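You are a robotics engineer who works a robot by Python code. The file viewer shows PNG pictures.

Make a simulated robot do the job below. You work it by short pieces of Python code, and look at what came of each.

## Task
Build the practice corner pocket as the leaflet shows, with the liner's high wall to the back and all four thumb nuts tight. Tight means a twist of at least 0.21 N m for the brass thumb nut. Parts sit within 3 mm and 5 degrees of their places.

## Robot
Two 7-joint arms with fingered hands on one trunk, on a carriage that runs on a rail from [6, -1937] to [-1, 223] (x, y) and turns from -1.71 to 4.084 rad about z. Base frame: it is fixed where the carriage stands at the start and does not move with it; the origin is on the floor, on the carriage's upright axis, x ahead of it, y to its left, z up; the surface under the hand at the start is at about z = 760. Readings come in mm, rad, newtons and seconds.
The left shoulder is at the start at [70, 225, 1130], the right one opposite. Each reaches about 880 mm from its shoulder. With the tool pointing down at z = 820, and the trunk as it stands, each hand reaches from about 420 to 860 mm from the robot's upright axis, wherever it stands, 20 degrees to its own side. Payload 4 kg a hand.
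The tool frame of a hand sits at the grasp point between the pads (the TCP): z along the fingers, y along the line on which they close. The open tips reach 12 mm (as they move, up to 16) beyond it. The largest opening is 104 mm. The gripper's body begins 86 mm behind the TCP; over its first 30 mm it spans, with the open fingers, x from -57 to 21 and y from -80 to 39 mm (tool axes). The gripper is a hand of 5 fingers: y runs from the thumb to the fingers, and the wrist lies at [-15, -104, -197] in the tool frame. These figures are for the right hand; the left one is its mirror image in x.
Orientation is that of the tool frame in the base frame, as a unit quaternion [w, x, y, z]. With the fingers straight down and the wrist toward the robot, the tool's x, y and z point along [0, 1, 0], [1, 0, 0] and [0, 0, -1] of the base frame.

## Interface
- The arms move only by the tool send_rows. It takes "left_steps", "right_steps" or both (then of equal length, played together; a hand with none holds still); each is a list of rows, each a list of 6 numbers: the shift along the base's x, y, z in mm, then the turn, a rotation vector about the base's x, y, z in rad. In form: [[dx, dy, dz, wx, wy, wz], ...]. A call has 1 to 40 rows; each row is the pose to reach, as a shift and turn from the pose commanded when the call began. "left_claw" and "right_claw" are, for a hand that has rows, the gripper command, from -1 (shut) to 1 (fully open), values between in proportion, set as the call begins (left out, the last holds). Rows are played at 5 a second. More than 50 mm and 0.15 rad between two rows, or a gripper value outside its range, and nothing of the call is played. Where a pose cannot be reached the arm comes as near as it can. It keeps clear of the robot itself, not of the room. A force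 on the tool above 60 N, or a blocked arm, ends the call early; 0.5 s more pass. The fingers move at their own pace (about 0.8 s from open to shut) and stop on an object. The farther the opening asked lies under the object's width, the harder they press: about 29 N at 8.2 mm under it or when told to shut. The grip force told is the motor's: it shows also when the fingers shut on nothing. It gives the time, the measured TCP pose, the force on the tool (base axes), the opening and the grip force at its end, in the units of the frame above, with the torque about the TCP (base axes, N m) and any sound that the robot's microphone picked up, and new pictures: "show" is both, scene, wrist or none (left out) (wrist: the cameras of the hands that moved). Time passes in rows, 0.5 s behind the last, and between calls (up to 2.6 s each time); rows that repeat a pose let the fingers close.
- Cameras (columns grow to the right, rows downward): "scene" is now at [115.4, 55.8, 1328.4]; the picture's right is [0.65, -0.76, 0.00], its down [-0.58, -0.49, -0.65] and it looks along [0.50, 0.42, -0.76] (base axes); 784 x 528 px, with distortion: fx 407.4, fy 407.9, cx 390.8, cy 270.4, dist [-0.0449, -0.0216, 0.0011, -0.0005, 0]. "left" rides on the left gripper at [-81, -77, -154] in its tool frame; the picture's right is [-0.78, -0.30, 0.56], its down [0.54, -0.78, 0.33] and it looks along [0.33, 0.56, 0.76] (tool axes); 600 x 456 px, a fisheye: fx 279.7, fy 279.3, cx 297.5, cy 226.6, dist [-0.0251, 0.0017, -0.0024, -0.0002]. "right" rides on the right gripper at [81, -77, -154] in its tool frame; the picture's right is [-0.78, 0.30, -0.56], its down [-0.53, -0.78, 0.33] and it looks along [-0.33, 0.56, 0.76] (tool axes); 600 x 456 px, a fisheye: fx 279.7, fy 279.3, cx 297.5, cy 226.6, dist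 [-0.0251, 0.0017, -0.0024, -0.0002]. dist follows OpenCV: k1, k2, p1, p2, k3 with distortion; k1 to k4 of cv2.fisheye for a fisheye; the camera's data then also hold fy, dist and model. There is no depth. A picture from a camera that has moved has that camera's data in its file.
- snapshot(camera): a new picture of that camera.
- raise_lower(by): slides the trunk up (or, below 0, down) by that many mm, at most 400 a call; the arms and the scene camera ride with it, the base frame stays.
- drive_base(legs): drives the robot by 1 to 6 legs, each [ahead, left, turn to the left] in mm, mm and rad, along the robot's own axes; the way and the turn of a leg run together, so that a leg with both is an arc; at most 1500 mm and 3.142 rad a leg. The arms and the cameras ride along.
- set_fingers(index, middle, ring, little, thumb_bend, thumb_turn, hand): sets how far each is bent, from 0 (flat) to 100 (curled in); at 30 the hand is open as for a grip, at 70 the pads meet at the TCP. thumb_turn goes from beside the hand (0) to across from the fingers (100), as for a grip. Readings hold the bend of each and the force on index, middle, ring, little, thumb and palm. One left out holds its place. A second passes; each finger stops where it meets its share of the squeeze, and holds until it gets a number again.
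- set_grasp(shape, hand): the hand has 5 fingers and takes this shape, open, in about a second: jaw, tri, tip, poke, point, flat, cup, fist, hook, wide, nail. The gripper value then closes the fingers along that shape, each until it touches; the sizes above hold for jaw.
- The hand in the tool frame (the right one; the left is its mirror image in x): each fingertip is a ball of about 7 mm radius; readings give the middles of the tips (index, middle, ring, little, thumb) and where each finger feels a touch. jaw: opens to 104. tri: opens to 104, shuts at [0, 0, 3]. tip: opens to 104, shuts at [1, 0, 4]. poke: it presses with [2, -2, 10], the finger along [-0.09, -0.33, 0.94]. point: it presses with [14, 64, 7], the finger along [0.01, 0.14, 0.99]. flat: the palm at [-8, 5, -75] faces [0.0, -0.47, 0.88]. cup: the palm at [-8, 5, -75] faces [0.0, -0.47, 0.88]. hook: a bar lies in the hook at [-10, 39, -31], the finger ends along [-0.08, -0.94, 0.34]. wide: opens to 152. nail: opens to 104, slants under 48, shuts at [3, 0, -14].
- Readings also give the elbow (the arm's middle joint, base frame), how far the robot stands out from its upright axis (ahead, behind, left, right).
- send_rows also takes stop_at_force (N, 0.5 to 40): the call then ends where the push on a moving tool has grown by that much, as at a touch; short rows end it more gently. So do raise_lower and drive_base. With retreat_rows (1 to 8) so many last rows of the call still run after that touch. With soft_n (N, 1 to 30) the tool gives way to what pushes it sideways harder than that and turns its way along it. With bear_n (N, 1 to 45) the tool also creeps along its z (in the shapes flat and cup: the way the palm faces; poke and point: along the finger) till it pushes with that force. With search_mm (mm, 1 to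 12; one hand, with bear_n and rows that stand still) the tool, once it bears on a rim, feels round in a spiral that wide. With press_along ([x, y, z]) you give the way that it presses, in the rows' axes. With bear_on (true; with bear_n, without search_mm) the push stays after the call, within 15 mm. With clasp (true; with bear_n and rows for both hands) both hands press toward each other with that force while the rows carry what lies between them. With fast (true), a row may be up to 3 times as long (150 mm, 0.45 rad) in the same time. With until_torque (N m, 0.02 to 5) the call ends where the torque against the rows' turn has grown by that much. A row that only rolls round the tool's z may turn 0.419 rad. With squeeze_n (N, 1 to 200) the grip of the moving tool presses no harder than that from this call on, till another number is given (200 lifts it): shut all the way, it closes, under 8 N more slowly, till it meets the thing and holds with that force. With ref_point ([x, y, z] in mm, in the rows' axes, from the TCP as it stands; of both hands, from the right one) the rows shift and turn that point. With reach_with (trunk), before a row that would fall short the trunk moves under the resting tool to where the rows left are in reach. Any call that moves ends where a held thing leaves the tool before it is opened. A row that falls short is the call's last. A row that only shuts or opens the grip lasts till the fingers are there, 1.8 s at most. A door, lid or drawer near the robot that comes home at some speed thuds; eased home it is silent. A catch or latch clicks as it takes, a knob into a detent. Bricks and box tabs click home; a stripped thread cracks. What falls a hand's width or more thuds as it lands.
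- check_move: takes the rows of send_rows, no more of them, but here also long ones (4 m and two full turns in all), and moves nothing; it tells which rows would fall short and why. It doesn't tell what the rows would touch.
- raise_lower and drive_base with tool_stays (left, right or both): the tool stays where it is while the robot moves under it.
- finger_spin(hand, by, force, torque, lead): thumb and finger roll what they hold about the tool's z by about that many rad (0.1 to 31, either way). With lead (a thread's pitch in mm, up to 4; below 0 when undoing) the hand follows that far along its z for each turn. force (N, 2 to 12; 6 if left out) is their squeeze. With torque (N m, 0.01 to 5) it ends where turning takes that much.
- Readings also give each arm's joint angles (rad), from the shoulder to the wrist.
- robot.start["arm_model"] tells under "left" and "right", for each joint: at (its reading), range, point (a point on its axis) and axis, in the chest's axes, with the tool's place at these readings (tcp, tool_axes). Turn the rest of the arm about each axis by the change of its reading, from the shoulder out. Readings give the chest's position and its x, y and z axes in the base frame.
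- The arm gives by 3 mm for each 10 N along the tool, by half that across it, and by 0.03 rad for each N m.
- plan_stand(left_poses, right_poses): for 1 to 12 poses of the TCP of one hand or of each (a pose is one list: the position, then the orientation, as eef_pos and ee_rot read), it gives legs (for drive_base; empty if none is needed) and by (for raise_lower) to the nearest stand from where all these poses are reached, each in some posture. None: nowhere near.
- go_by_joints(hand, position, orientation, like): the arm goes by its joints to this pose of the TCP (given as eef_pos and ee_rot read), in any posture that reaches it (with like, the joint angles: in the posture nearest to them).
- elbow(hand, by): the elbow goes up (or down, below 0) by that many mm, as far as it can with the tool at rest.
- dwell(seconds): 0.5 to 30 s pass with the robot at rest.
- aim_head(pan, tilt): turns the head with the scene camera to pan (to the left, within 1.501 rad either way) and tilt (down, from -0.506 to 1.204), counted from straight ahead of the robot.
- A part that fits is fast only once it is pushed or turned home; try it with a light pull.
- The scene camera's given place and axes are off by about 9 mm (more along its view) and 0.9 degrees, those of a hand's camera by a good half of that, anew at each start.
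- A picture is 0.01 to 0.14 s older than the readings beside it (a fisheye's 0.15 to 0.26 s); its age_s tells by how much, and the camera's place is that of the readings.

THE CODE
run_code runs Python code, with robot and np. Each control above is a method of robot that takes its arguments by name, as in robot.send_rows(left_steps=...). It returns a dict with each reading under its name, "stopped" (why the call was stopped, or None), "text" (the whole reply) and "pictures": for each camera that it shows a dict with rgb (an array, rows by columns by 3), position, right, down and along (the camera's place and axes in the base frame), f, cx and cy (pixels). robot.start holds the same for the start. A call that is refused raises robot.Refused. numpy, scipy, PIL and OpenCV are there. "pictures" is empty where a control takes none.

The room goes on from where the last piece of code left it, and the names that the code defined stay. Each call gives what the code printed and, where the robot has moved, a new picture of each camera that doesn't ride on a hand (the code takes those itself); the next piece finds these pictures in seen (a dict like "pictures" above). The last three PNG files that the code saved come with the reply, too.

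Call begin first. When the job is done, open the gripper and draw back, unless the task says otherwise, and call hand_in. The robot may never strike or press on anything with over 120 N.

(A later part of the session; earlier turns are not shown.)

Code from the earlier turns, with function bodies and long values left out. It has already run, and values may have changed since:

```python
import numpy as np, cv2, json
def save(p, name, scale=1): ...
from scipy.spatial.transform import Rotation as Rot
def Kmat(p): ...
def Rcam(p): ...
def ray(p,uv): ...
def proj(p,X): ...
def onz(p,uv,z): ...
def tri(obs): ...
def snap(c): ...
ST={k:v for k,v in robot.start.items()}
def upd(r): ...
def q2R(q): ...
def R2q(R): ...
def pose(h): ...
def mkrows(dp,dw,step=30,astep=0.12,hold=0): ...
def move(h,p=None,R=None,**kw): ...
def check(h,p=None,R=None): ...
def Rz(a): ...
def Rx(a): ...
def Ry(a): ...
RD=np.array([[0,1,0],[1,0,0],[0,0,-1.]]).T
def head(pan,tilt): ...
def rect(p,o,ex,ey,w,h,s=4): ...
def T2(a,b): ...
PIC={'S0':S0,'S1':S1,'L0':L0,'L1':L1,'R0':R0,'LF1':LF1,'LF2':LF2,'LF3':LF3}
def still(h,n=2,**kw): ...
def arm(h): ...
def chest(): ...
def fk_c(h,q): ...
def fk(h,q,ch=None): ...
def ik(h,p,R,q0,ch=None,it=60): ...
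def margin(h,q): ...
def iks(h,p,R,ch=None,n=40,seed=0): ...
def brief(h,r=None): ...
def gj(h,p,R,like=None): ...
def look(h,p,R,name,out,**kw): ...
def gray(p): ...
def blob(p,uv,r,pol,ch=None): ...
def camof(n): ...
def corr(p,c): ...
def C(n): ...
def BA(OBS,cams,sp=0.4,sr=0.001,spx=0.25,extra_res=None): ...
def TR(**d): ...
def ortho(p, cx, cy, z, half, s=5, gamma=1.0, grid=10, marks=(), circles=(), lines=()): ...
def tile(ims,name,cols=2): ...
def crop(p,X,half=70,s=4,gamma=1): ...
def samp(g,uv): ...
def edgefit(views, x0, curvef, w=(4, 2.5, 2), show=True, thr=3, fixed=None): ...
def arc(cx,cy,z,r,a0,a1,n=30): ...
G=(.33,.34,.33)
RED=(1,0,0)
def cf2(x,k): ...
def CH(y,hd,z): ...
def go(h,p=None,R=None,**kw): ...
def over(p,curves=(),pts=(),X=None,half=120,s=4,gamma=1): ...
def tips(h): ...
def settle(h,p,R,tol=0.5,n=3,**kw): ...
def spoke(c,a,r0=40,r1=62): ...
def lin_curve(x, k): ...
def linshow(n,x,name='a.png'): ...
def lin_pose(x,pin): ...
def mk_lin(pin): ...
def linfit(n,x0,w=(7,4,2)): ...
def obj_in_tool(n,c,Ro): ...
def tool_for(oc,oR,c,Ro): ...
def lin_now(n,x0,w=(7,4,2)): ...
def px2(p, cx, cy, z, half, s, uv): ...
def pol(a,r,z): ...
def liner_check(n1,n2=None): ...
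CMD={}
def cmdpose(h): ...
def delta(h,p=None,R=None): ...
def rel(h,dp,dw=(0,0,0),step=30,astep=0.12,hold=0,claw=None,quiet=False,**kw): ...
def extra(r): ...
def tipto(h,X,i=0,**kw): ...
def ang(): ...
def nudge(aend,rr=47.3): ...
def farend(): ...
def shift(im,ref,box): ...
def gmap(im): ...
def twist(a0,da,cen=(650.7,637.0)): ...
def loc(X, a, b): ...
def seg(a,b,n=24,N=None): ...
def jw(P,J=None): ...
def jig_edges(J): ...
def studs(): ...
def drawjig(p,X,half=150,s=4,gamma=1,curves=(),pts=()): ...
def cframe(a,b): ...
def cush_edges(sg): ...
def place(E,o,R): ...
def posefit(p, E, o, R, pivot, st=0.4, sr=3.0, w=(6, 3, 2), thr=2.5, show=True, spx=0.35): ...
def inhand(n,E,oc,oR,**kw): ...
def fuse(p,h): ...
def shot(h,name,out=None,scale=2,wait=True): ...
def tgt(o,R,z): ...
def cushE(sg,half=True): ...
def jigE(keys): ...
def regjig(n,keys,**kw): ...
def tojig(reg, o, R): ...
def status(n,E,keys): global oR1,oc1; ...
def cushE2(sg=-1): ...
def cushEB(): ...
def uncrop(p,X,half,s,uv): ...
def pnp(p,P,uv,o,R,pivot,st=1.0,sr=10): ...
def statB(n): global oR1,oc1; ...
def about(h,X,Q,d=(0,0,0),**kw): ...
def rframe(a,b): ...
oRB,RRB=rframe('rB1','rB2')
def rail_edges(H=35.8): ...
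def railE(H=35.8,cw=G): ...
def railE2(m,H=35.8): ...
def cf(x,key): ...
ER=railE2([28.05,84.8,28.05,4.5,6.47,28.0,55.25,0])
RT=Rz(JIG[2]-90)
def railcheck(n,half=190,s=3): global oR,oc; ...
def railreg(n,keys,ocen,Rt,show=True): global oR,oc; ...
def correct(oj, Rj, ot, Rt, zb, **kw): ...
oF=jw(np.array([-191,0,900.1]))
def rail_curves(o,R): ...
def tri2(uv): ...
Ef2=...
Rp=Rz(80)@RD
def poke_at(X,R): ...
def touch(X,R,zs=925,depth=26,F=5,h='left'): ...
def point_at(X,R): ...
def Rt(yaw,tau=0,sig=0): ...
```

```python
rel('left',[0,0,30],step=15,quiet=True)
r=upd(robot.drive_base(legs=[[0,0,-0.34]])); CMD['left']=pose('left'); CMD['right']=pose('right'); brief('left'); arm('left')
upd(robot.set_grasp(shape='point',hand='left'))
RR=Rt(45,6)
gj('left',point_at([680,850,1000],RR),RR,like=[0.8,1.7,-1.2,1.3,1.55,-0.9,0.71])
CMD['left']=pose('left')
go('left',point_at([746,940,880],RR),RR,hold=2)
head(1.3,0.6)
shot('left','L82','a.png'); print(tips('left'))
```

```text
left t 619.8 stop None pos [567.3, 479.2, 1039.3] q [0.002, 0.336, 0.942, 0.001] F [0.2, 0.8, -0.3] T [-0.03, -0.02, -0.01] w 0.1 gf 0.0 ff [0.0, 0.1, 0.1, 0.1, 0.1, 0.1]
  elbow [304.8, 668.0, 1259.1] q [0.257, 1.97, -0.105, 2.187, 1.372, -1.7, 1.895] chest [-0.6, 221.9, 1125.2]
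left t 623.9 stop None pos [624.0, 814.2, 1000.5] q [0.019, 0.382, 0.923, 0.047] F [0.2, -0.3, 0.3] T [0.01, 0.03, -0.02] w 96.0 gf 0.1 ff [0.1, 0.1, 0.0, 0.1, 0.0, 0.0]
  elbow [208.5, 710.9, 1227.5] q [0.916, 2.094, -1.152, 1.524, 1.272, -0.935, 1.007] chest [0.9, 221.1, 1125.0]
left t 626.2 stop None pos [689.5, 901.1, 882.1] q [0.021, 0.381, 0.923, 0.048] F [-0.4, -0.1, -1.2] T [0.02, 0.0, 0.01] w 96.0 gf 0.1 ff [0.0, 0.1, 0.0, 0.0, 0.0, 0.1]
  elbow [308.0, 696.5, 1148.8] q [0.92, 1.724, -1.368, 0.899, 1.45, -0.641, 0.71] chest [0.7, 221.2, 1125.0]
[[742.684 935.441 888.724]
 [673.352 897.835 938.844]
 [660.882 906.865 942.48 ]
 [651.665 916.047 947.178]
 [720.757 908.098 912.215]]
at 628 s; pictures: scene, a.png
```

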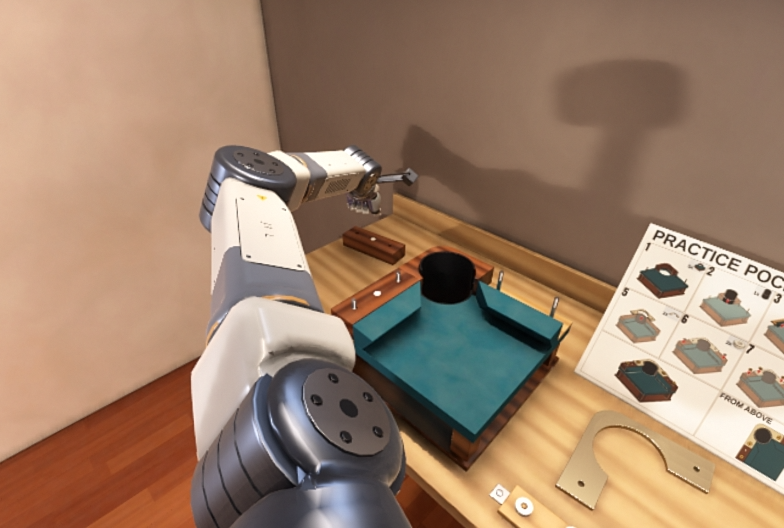

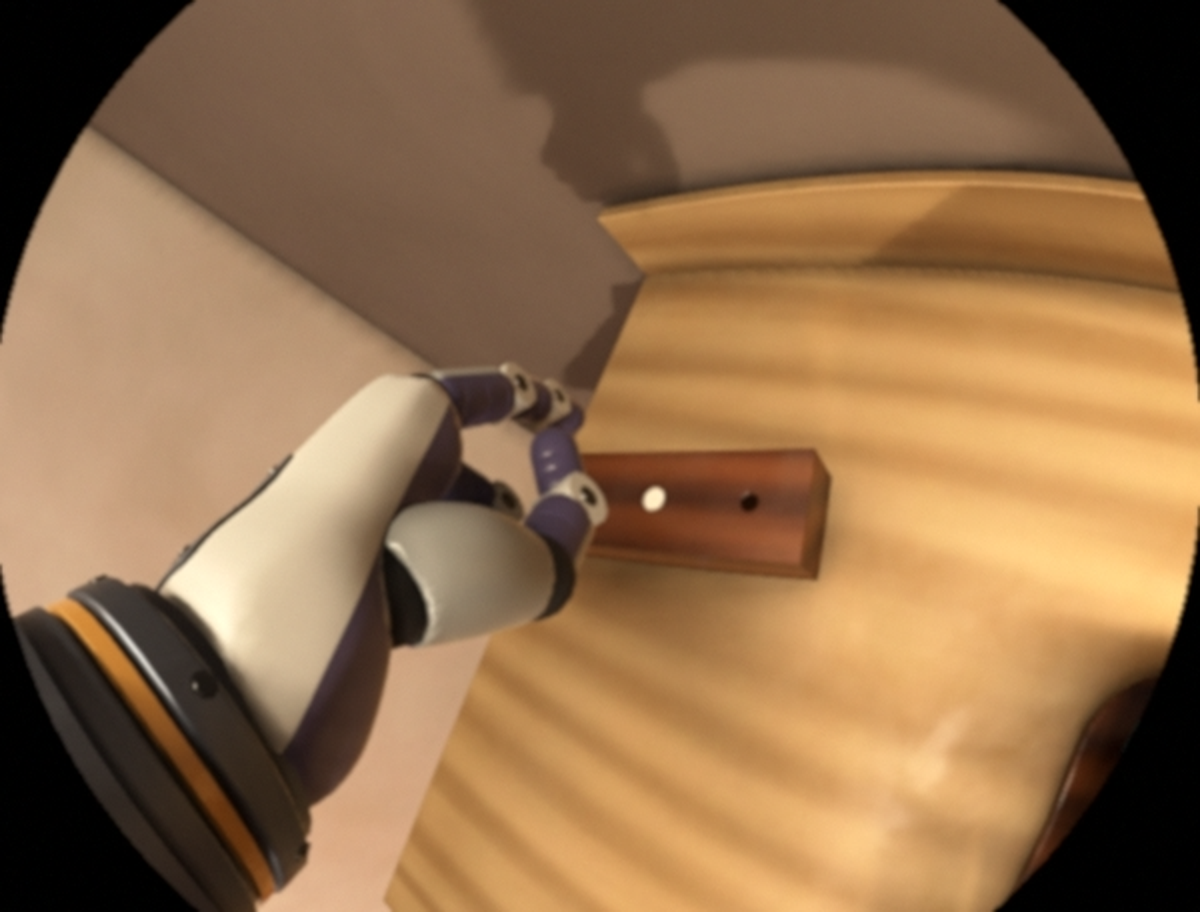

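```python
go('left',point_at([750,947,812],RR),RR,hold=1,step=20)
r=rel('left',[0,0,-24],step=2,stop_at_force=3); print(tips('left')[0]); arm('left')
r=rel('left',[-45,-20,0],step=5,bear_n=5,press_along=[0,0,-1]); print(tips('left')[0]); arm('left')
shot('left','L83','a.png')
```

```text
left t 629.1 stop None pos [694.5, 912.4, 811.4] q [0.021, 0.381, 0.923, 0.048] F [0.4, 0.1, 0.8] T [0.0, -0.01, 0.02] w 96.0 gf 0.1 ff [0.0, 0.0, 0.0, 0.1, 0.1, 0.0]
  elbow [345.0, 679.3, 1116.3] q [0.841, 1.58, -1.52, 0.705, 1.679, -0.466, 0.62] chest [1.4, 221.4, 1125.0]
left t 632.0 stop stopped in row 12 (left hand): the force on the tool changed by as much as was asked; the commanded pose now lies on the row's line, as far along as the tool got pos [695.9, 912.1, 793.5] q [0.023, 0.381, 0.923, 0.052] F [-0.2, -0.3, 1.6] T [0.03, -0.07, -0.04] w 0.0 gf 0.0 ff [2.0, 0.1, 0.0, 0.0, 0.0, 0.0]
  >> left_touch: [[-13.0, 63.6, 5.2], -, -, -, -] | stopped in row 12 (left hand): the force on the tool changed by as much as was asked; the commanded pose now lies on the row's line, as far along as the tool got
[749.273 947.46  800.499]
  elbow [351.6, 670.7, 1105.5] q [0.803, 1.539, -1.541, 0.656, 1.747, -0.422, 0.595] chest [0.4, 220.7, 1125.0]
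left t 634.5 stop None pos [652.5, 892.5, 788.4] q [0.022, 0.381, 0.923, 0.049] F [-0.5, 0.7, 0.4] T [0.0, 0.01, 0.03] w 96.0 gf 0.1 ff [0.1, 0.1, 0.0, 0.0, 0.0, 0.0]
[703.351 924.61  793.158]
  elbow [309.6, 694.2, 1150.2] q [0.726, 1.723, -1.576, 1.025, 1.368, -0.347, 1.087] chest [1.0, 221.4, 1124.9]
at 635 s; pictures: scene, a.png
```

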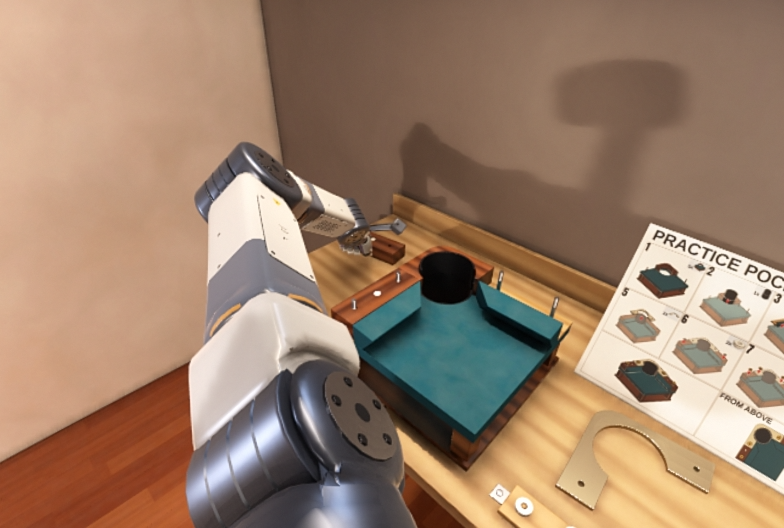

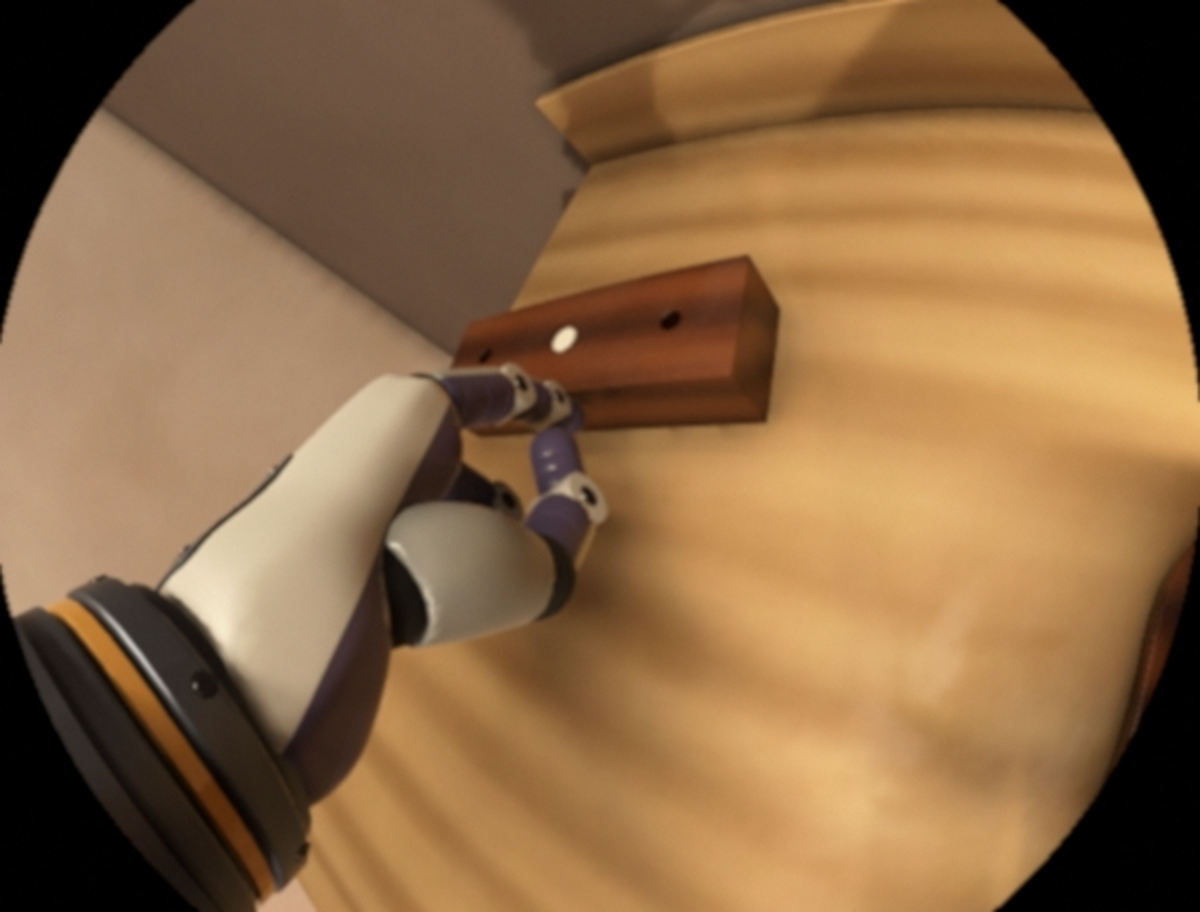

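```python
rel('left',[0,0,30],step=10,hold=2)
def railB(n,o0,a0,w=(5,3,2)):
    def cf(x,key):
        e=[arc(0,55,0,4.5,0,360,24),arc(0,-55,0,4.5,0,360,24),arc(0,0,0,6.5,0,360,24)][key]; R=Rz(x[2]-90); return e[0]@R.T+[x[0],x[1],795.8],e[1]@R.T
    x=edgefit([(C(n),0,1,RED),(C(n),1,1,RED),(C(n),2,-1,G)],[o0[0],o0[1],a0],cf,w=w); return x
print(railB('L83',oRB,99.8))
shot('left','L84'); x=railB('L84',oRB,99.8)
hn=np.array([x[0],x[1],795.8])+Rz(x[2]-90)@np.array([0,-55,0]); print(hn)
tl=pose('left')[1].T@(tips('left')[0]-pose('left')[0]); print(tl)
def tipc_at(X,R): return np.asarray(X,float)-R@np.array([-14,62.5,0.])
RR=Rt(45,3)
go('left',tipc_at(hn+[0,0,18],RR),RR,hold=2,step=15); print(tips('left')[0])
shot('left','L85'); over(C('L85'),[arc(hn[0],hn[1],795.8,4.5,0,360,24)[0]],pts=[tips('left')[0]],X=hn,half=60,s=8).save('a.png')
```

```text
left t 636.8 stop None pos [650.5, 892.5, 818.9] q [0.021, 0.381, 0.923, 0.049] F [-0.1, 0.1, -0.8] T [0.02, 0.02, 0.04] w 0.2 gf 0.0 ff [0.0, 0.0, 0.0, 0.0, 0.0, 0.0]
fit [742.33 953.04  99.83] rms 0.42 [(24, 0.28), (24, 0.18), (24, -0.13)]
[742.332 953.038  99.83 ]
fit [742.62 952.13  99.51] rms 0.61 [(14, 0.16), (24, 0.32), (24, -0.07)]
[751.714 897.882 795.8  ]
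[-14.1  62.8  -0.3]
left t 638.8 stop None pos [698.0, 864.7, 809.4] q [0.009, 0.385, 0.923, 0.024] F [-0.2, -0.2, 0.3] T [0.01, -0.01, -0.02] w 0.2 gf 0.0 ff [0.1, 0.0, 0.0, 0.0, 0.1, 0.0]
  elbow [333.7, 682.7, 1128.8] q [0.792, 1.632, -1.398, 0.908, 1.443, -0.565, 0.85] chest [0.6, 221.3, 1125.0]
[752.48  898.796 812.888]
at 639 s; pictures: scene, a.png
```

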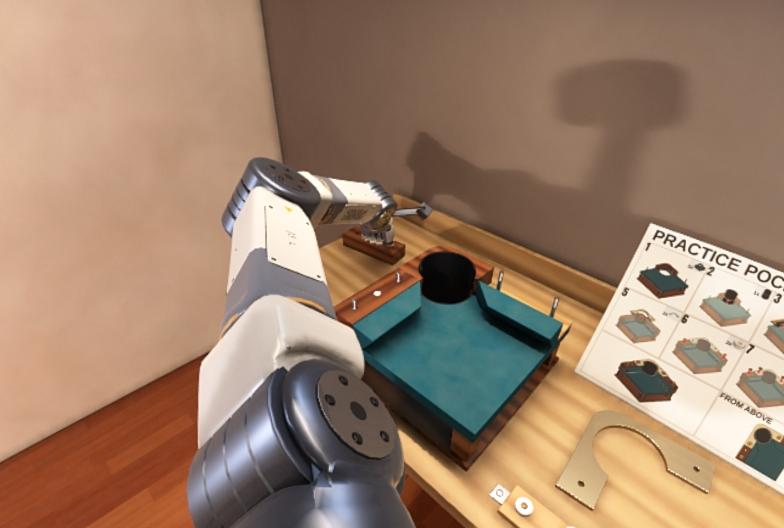

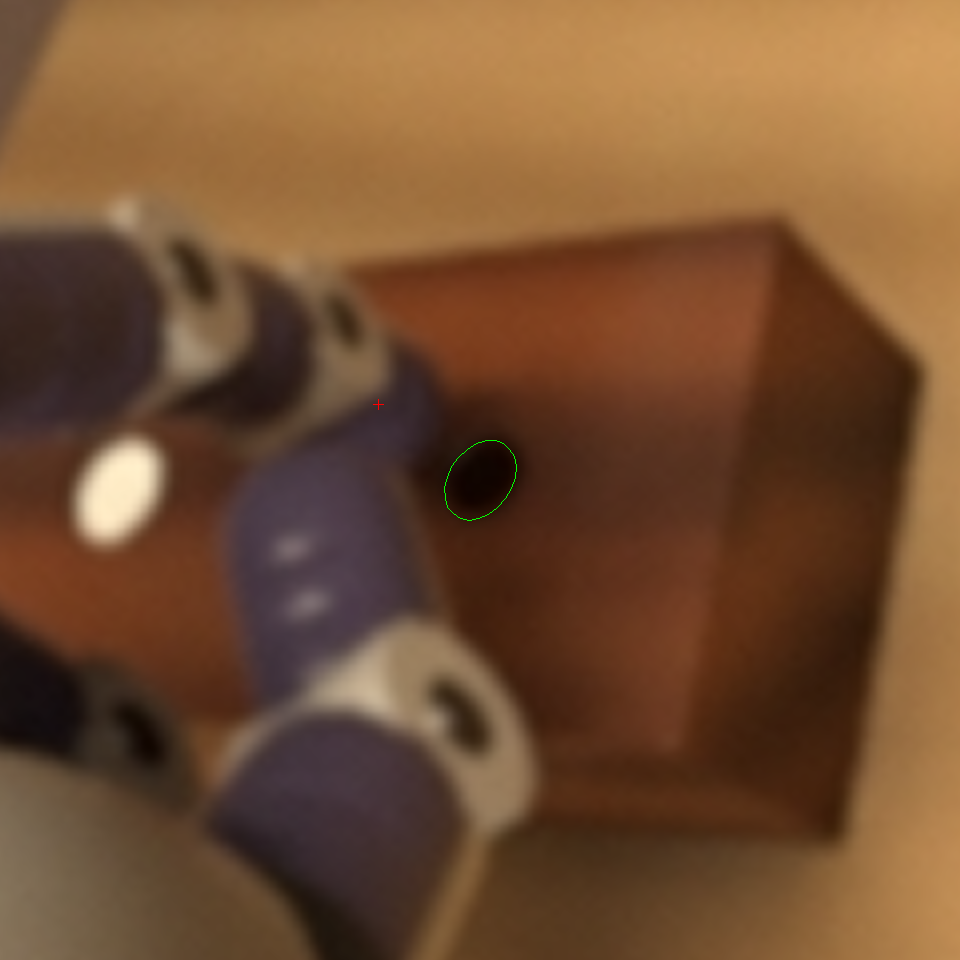

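```python
r=rel('left',[-0.5,-0.7,-20],step=2,stop_at_force=3); print(tips('left')[0])
r=rel('left',[0,0,0],hold=4,bear_n=7,press_along=[0,0,-1]); print(tips('left')[0])
r=rel('left',[-20,-4,0],step=2,bear_n=7,press_along=[0,0,-1]); print(tips('left')[0])
shot('left','L86','a.png')
```

```text
left t 642.1 stop stopped in row 11 (left hand): the force on the tool changed by as much as was asked; the commanded pose now lies on the row's line, as far along as the tool got pos [696.4, 863.7, 796.8] q [0.01, 0.386, 0.922, 0.027] F [0.3, -0.8, 1.7] T [0.03, -0.11, 0.02] w 0.2 gf 0.1 ff [2.0, 0.1, 0.0, 0.1, 0.1, 0.0]
  >> left_touch: [[-15.1, 66.4, 4.7], -, -, -, -] | stopped in row 11 (left hand): the force on the tool changed by as much as was asked; the commanded pose now lies on the row's line, as far along as the tool got
[750.954 897.636 800.677]
left t 643.4 stop None pos [697.6, 864.0, 796.0] q [0.014, 0.384, 0.923, 0.029] F [-0.3, -0.8, 5.1] T [0.2, -0.32, -0.01] w 96.0 gf 0.0 ff [6.1, 0.0, 0.0, 0.1, 0.1, 0.0]
  >> left_touch: [[-15.7, 68.4, 2.9], -, -, -, -]
[752.468 898.246 801.815]
left t 646.2 stop None pos [679.2, 861.0, 794.7] q [0.018, 0.387, 0.921, 0.032] F [3.1, 0.6, 9.0] T [0.35, -0.5, -0.1] w 96.0 gf 0.0 ff [9.4, 0.0, 0.0, 0.0, 0.1, 0.0]
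  >> left_touch: [[-12.0, 64.9, 5.1], -, -, -, -]
[734.144 895.123 799.434]
at 647 s; pictures: scene, a.png
```

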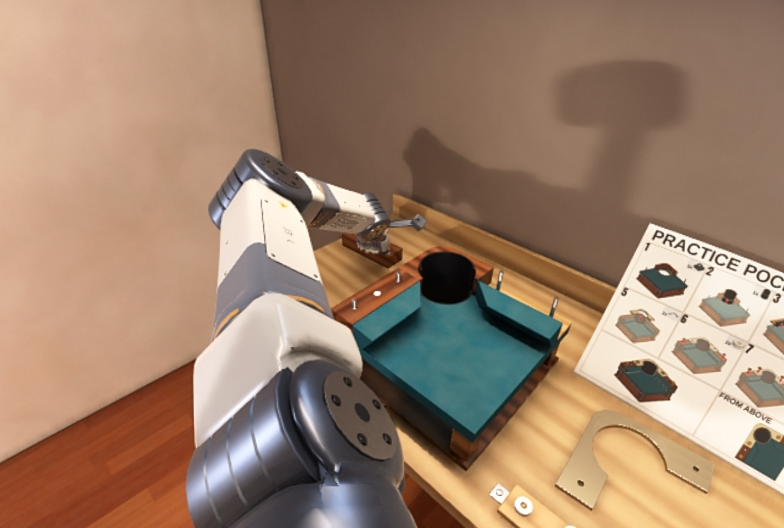

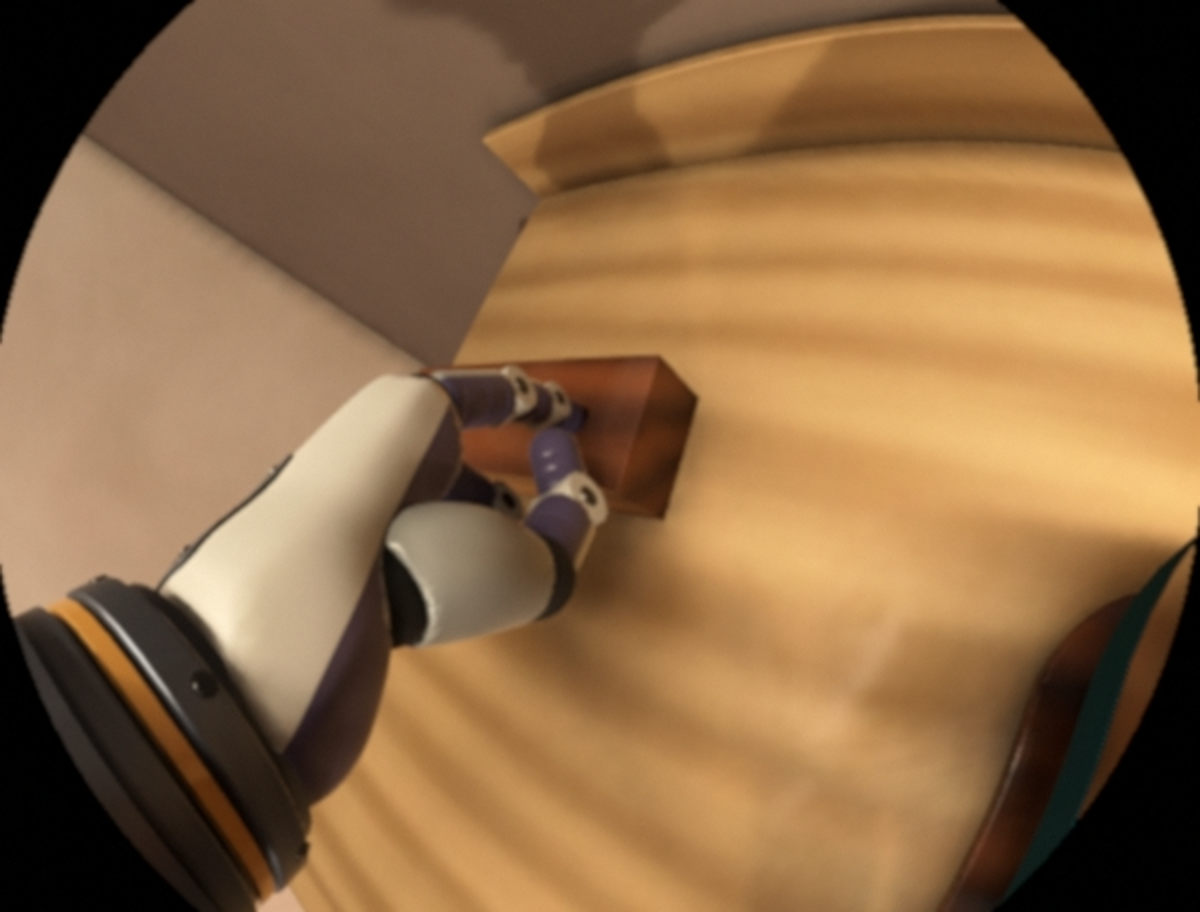

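```python
def drag(dp,Rn,step=3):
    p,R=cmdpose('left'); t=p+R@np.array([-14,62.5,5.]); pn=t+np.asarray(dp,float)-Rn@np.array([-14,62.5,5.])
    r=rel('left',pn-p,Rot.from_matrix(Rn@R.T).as_rotvec(),step=step,bear_n=7,press_along=[0,0,-1]); arm('left'); print(tips('left')[0]); return r
Rc=cmdpose('left')[1]
drag([-65,-12,0],Ry(0)@Rot.from_rotvec(Rz(45)@np.array([0,np.radians(6),0])).as_matrix()@Rc)
p=shot('left','L87','a.png'); print(p['position'])
```

```text
left t 651.8 stop None pos [612.2, 846.1, 787.6] q [-0.01, 0.386, 0.922, -0.024] F [-0.2, 0.1, -1.3] T [0.0, -0.01, 0.0] w 0.1 gf 0.1 ff [0.0, 0.0, 0.0, 0.1, 0.0, 0.0]
  elbow [290.6, 698.6, 1176.4] q [0.7, 1.824, -1.534, 1.22, 1.508, -0.459, 0.988] chest [0.2, 221.3, 1125.7]
[666.791 879.658 784.851]
[621.812 741.532 945.806]
at 652 s; pictures: scene, a.png
```

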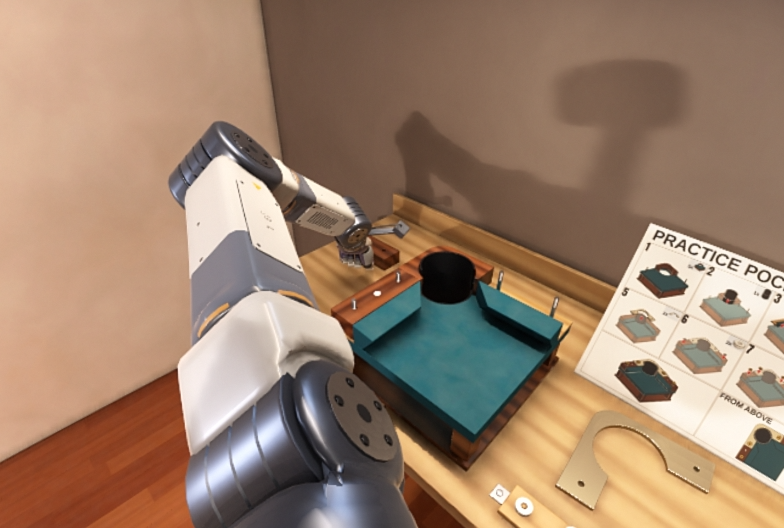

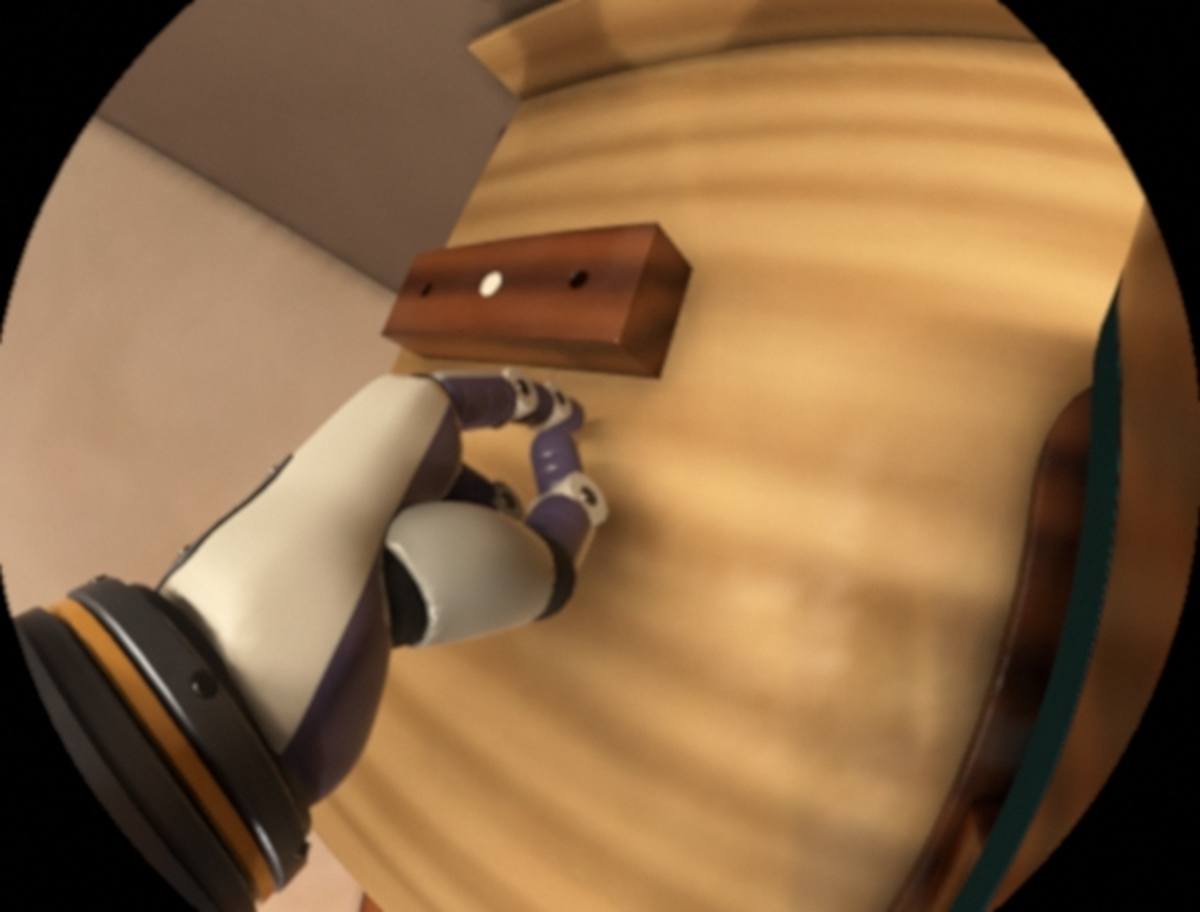

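```python
RR=Rt(30,0)
rel('left',[0,0,60],step=15,hold=2)
shot('left','L88','a.png')
uv=blob(PIC['L87'],(245,142),5,1,2); X=onz(C('L87'),uv,795.8); print(X)
X=np.asarray(X).reshape(-1)
uv=blob(PIC['L87'],(289,139.5),4,-1,0); Xh=np.asarray(onz(C('L87'),uv,795.8)).reshape(-1); a0=np.degrees(np.arctan2(*(X-Xh)[1::-1])); print(Xh,a0)
x=railB('L87',X,a0,w=(3,2)); x=railB('L88',X,a0,w=(3,2))
oB=np.array([x[0],x[1],795.8]); aB=x[2]
ax=Rz(aB)@np.array([1,0,0.])
gB=oB-58*ax; RgB=Rt(aB-90,8,10); print(gB, RgB.round(2))
for z in (1126,1046):
  for hd in (-0.5,-0.4):
    s=iks('left',np.array([gB[0],gB[1],785]),RgB,CH(222,hd,z),n=60)
    s=[t for t in s if t[2][2]>z-40 and t[0]>0.1]
    print(z,hd)
    for m,q,e in s[:3]: print('   ',round(m,2),q.round(2).tolist(),np.round(e).tolist())
```

```text
left t 653.8 stop None pos [613.7, 848.8, 846.9] q [-0.01, 0.386, 0.922, -0.024] F [1.2, 0.4, 1.3] T [0.02, 0.01, 0.02] w 0.1 gf 0.0 ff [0.0, 0.0, 0.0, 0.0, 0.1, 0.0]
[[724.046 946.584 795.8  ]]
[723.964 890.936 795.8  ] 89.91530845553326
fit [723.84 946.26  90.39] rms 0.35 [(24, 0.17), (24, 0.21), (24, -0.14)]
fit [724.11 946.98  90.43] rms 0.36 [(24, 0.38), (24, 0.27), (24, -0.13)]
[724.548 888.977 795.8  ] [[-0.03  0.99  0.14]
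 [ 0.98  0.01  0.17]
 [ 0.17  0.14 -0.98]]
1126 -0.5
1126 -0.4
1046 -0.5
    0.48 [1.38, 1.09, 1.9, 0.52, -0.92, -1.0, -1.44] [437.0, 593.0, 1013.0]
    0.48 [-0.16, 1.56, -0.3, 0.52, -0.68, 0.63, 2.21] [346.0, 676.0, 1032.0]
    0.48 [-0.02, 1.56, -0.46, 0.52, -0.65, 0.63, 2.2] [347.0, 676.0, 1033.0]
1046 -0.4
    0.48 [1.55, 0.99, 2.06, 0.52, -1.21, -0.9, -1.46] [424.0, 605.0, 1033.0]
    0.48 [1.42, 1.44, -1.86, 0.52, -0.74, 0.62, 2.27] [339.0, 686.0, 1031.0]
    0.48 [1.56, 0.99, 2.07, 0.52, 1.91, 0.9, 1.68] [424.0, 605.0, 1034.0]
at 654 s; pictures: scene, a.png
```

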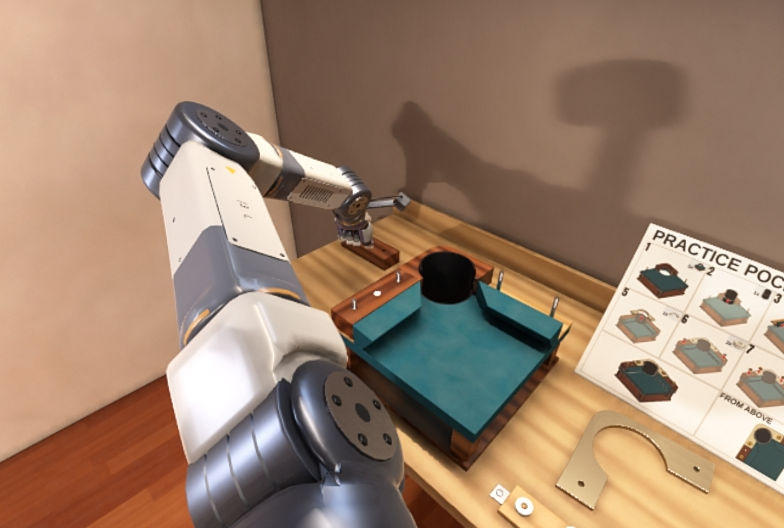

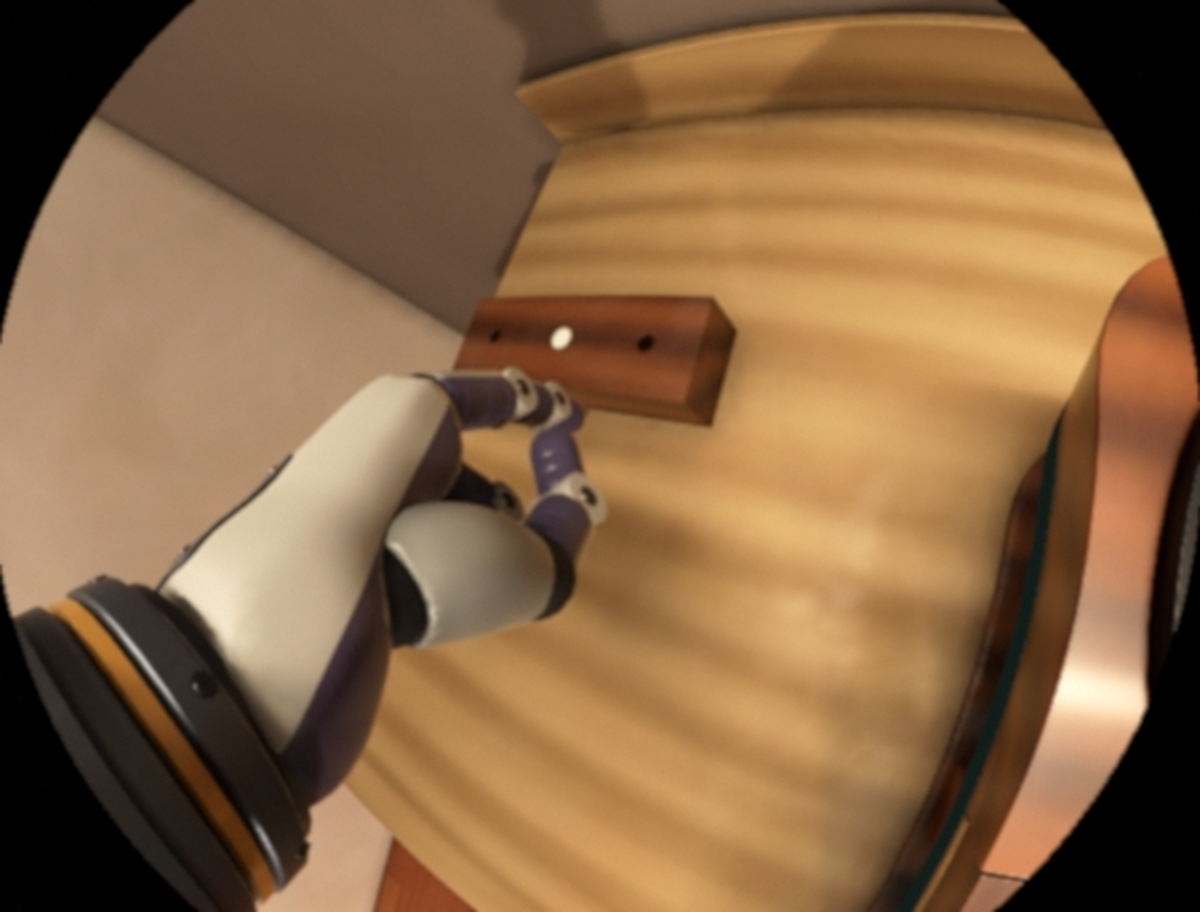

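```python
r=upd(robot.raise_lower(by=-50,tool_stays='left')); CMD['left']=pose('left'); CMD['right']=pose('right'); arm('left')
RR=Rt(42,5)
go('left',tipc_at([767,950,830],RR),RR,hold=1,step=20)
r=go('left',tipc_at([767,950,785],RR),RR,step=4,stop_at_force=2.5); print(tips('left'))
if not r['stopped']:
    r=rel('left',[-50,0,0],step=5,stop_at_force=10,hold=1); print(tips('left')[0])
p=shot('left','L89','a.png'); print(p['position'])
```

```text
elbow [251.2, 701.6, 1165.6] q [0.749, 1.986, -1.333, 1.304, 1.574, -0.695, 0.826] chest [-0.2, 221.0, 1076.6]
left t 657.9 stop None pos [711.4, 918.2, 825.3] q [0.017, 0.407, 0.912, 0.04] F [-0.2, -0.3, 0.0] T [0.02, -0.02, 0.0] w 0.1 gf 0.1 ff [0.1, 0.0, 0.0, 0.1, 0.1, 0.0]
  elbow [347.5, 672.2, 1070.1] q [0.843, 1.564, -1.203, 0.574, 1.648, -0.667, 0.333] chest [-0.2, 220.9, 1076.6]
left t 661.0 stop None pos [711.3, 917.8, 778.7] q [0.017, 0.407, 0.912, 0.04] F [0.9, -0.8, -0.9] T [0.01, -0.01, -0.02] w 0.1 gf 0.1 ff [0.0, 0.0, 0.1, 0.1, 0.1, 0.0]
  elbow [359.8, 665.3, 1050.3] q [0.747, 1.489, -1.248, 0.49, 1.792, -0.572, 0.286] chest [-0.1, 221.0, 1076.6]
[[767.232 948.632 784.605]
 [695.602 916.089 836.017]
 [683.719 925.841 839.752]
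 [675.109 935.571 844.498]
 [743.083 923.418 808.567]]
left t 663.6 stop None pos [661.7, 918.8, 779.0] q [0.017, 0.407, 0.912, 0.041] F [0.3, -0.2, 1.1] T [0.03, -0.03, -0.05] w 0.1 gf 0.0 ff [0.8, 0.0, 0.0, 0.0, 0.0, 0.0]
  >> left_touch: [[-10.6, 54.8, -12.2], -, -, -, -]
[717.626 949.623 785.006]
[649.088 798.59  926.585]
at 664 s; pictures: scene, a.png
```

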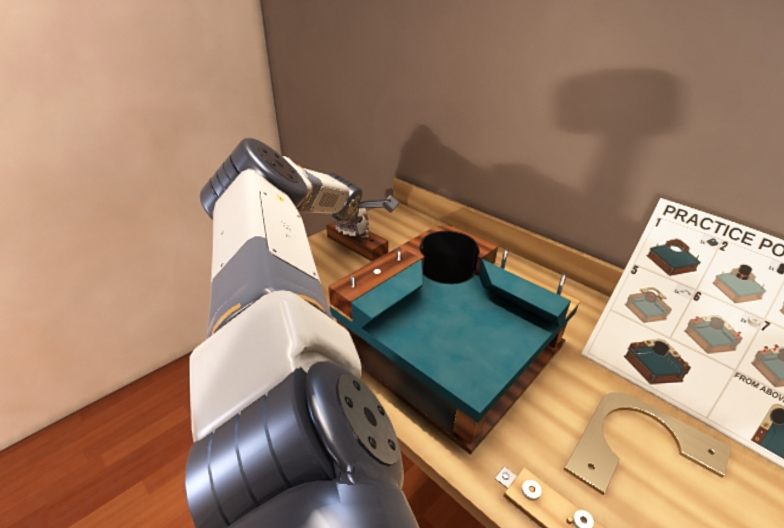

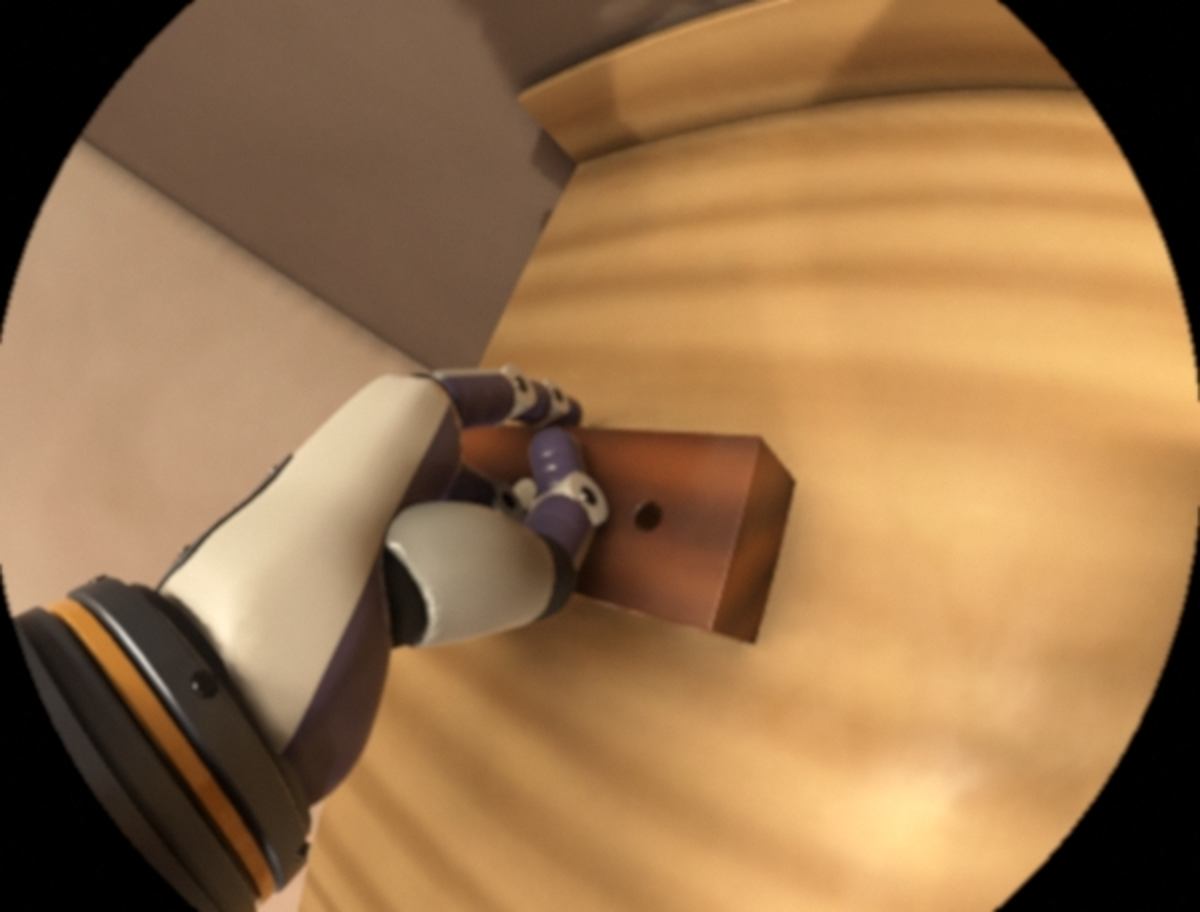

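```python
def railB2(n,o0,a0,w=(6,3,2)):
    def cf(x,key):
        e=[arc(0,-55,0,4.5,0,360,24),seg([28,-80,0],[28,-30,0],14,[1,0,0]),seg([-28,-80,0],[-28,-45,0],14,[-1,0,0])][key]; R=Rz(x[2]-90); return e[0]@R.T+[x[0],x[1],795.8],e[1]@R.T
    return edgefit([(C(n),0,1,RED),(C(n),1,1,G),(C(n),2,0,G)],[o0[0],o0[1],a0],cf,w=w)
print(onz(C('L89'),np.array([324,257.5]),795.8))
x=railB2('L89',[678,947],90)
rel('left',[3,0,0],step=3,quiet=True); rel('left',[0,7,0],step=7,quiet=True)
r=rel('left',[-43,0,0],step=5,stop_at_force=10,hold=1); print(tips('left')[0])
p=shot('left','L90','a.png'); print(p['position'])
```

```text
[[682.524 890.709 795.8  ]]
fit [680.24 945.74  92.07] rms 0.38 [(24, 0.05), (14, 0.16), (13, 0.52)]
left t 667.9 stop None pos [621.7, 924.5, 779.0] q [0.016, 0.407, 0.912, 0.04] F [2.1, 0.0, 1.0] T [0.02, -0.01, -0.04] w 96.0 gf 0.0 ff [1.3, 0.1, 0.0, 0.0, 0.0, 0.1]
  >> left_touch: [[-10.2, 56.1, -11.9], -, -, -, -]
[676.14  956.27  784.691]
[609.465 803.998 925.781]
at 669 s; pictures: scene, a.png
```

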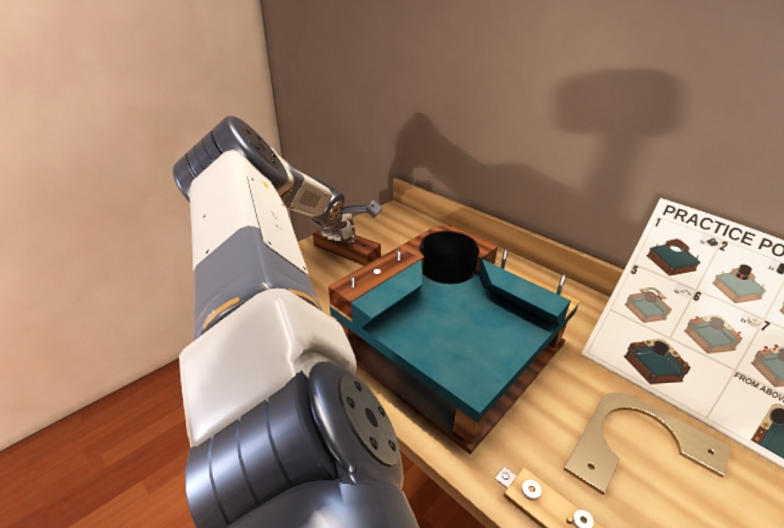

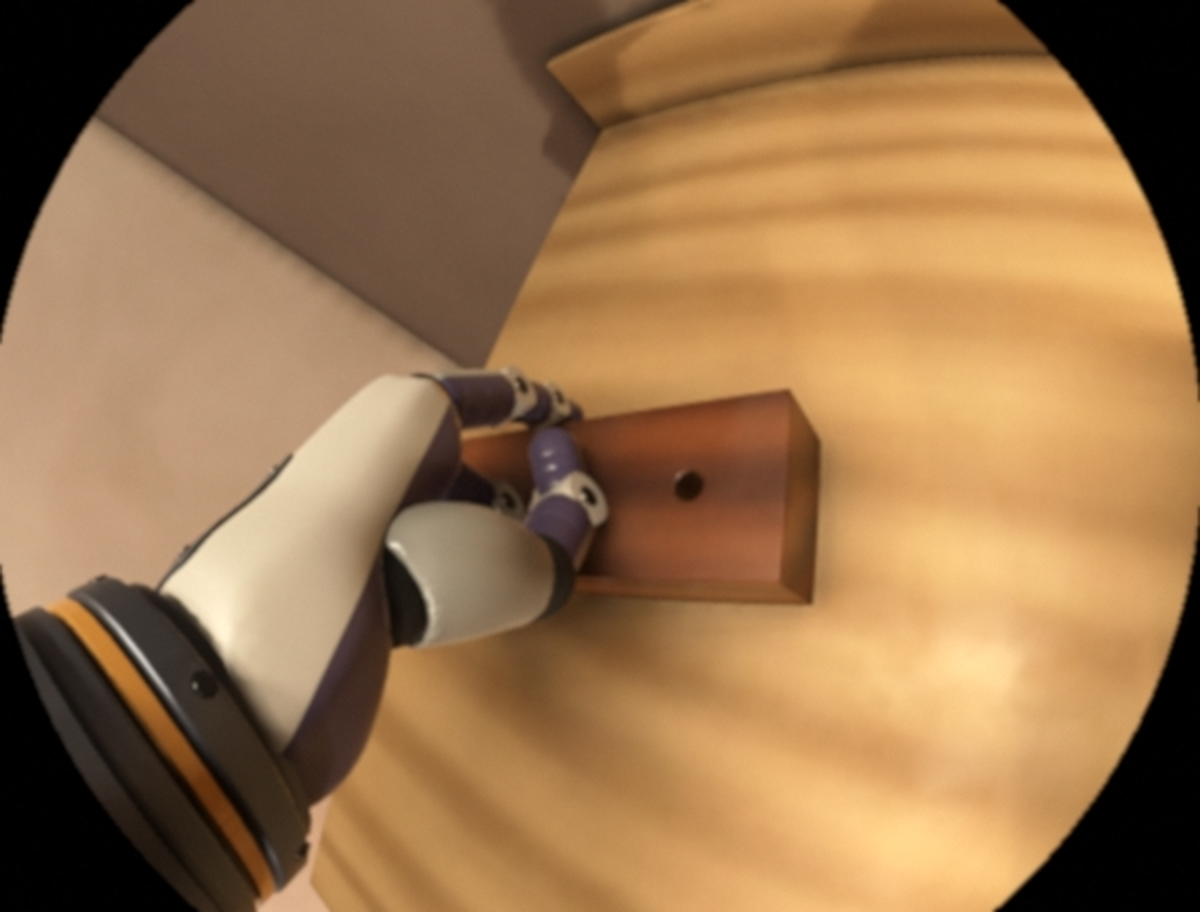

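```python
Xh=onz(C('L90'),np.array([344,242.5]),795.8)[0]
x=railB2('L90',Xh+55*np.array([np.cos(1.83),np.sin(1.83),0]),105)
r=rel('left',[-64,-28,0],step=5,stop_at_force=10,hold=1); print(tips('left')[0])
rel('left',[4,3,0],step=5,quiet=True); rel('left',[0,0,50],step=15,quiet=True)
upd(robot.set_grasp(shape='tri',hand='left'))
rel('left',[-10,-10,50],step=15,hold=2,claw=0.42)
p=shot('left','L91','a.png'); print(p['position'])
```

```text
fit [642.09 939.52 102.38] rms 0.54 [(24, 0.12), (14, 0.52), (13, 0.97)]
left t 671.8 stop None pos [557.5, 896.3, 779.8] q [0.015, 0.407, 0.912, 0.041] F [0.9, 0.5, -0.4] T [0.03, 0.03, 0.0] w 95.9 gf 0.1 ff [1.0, 0.0, 0.1, 0.0, 0.1, 0.0]
  >> left_touch: [[-11.2, 55.7, -11.6], -, -, -, -]
[612.464 928.129 785.154]
left t 676.6 stop None pos [551.7, 891.0, 878.4] q [0.015, 0.407, 0.912, 0.041] F [1.3, -0.1, 0.7] T [-0.01, 0.03, -0.01] w 74.0 gf 0.0 ff [0.0, 0.1, 0.0, 0.1, 0.0, 0.1]
[ 539.807  771.089 1025.193]
at 677 s; pictures: scene, a.png
```

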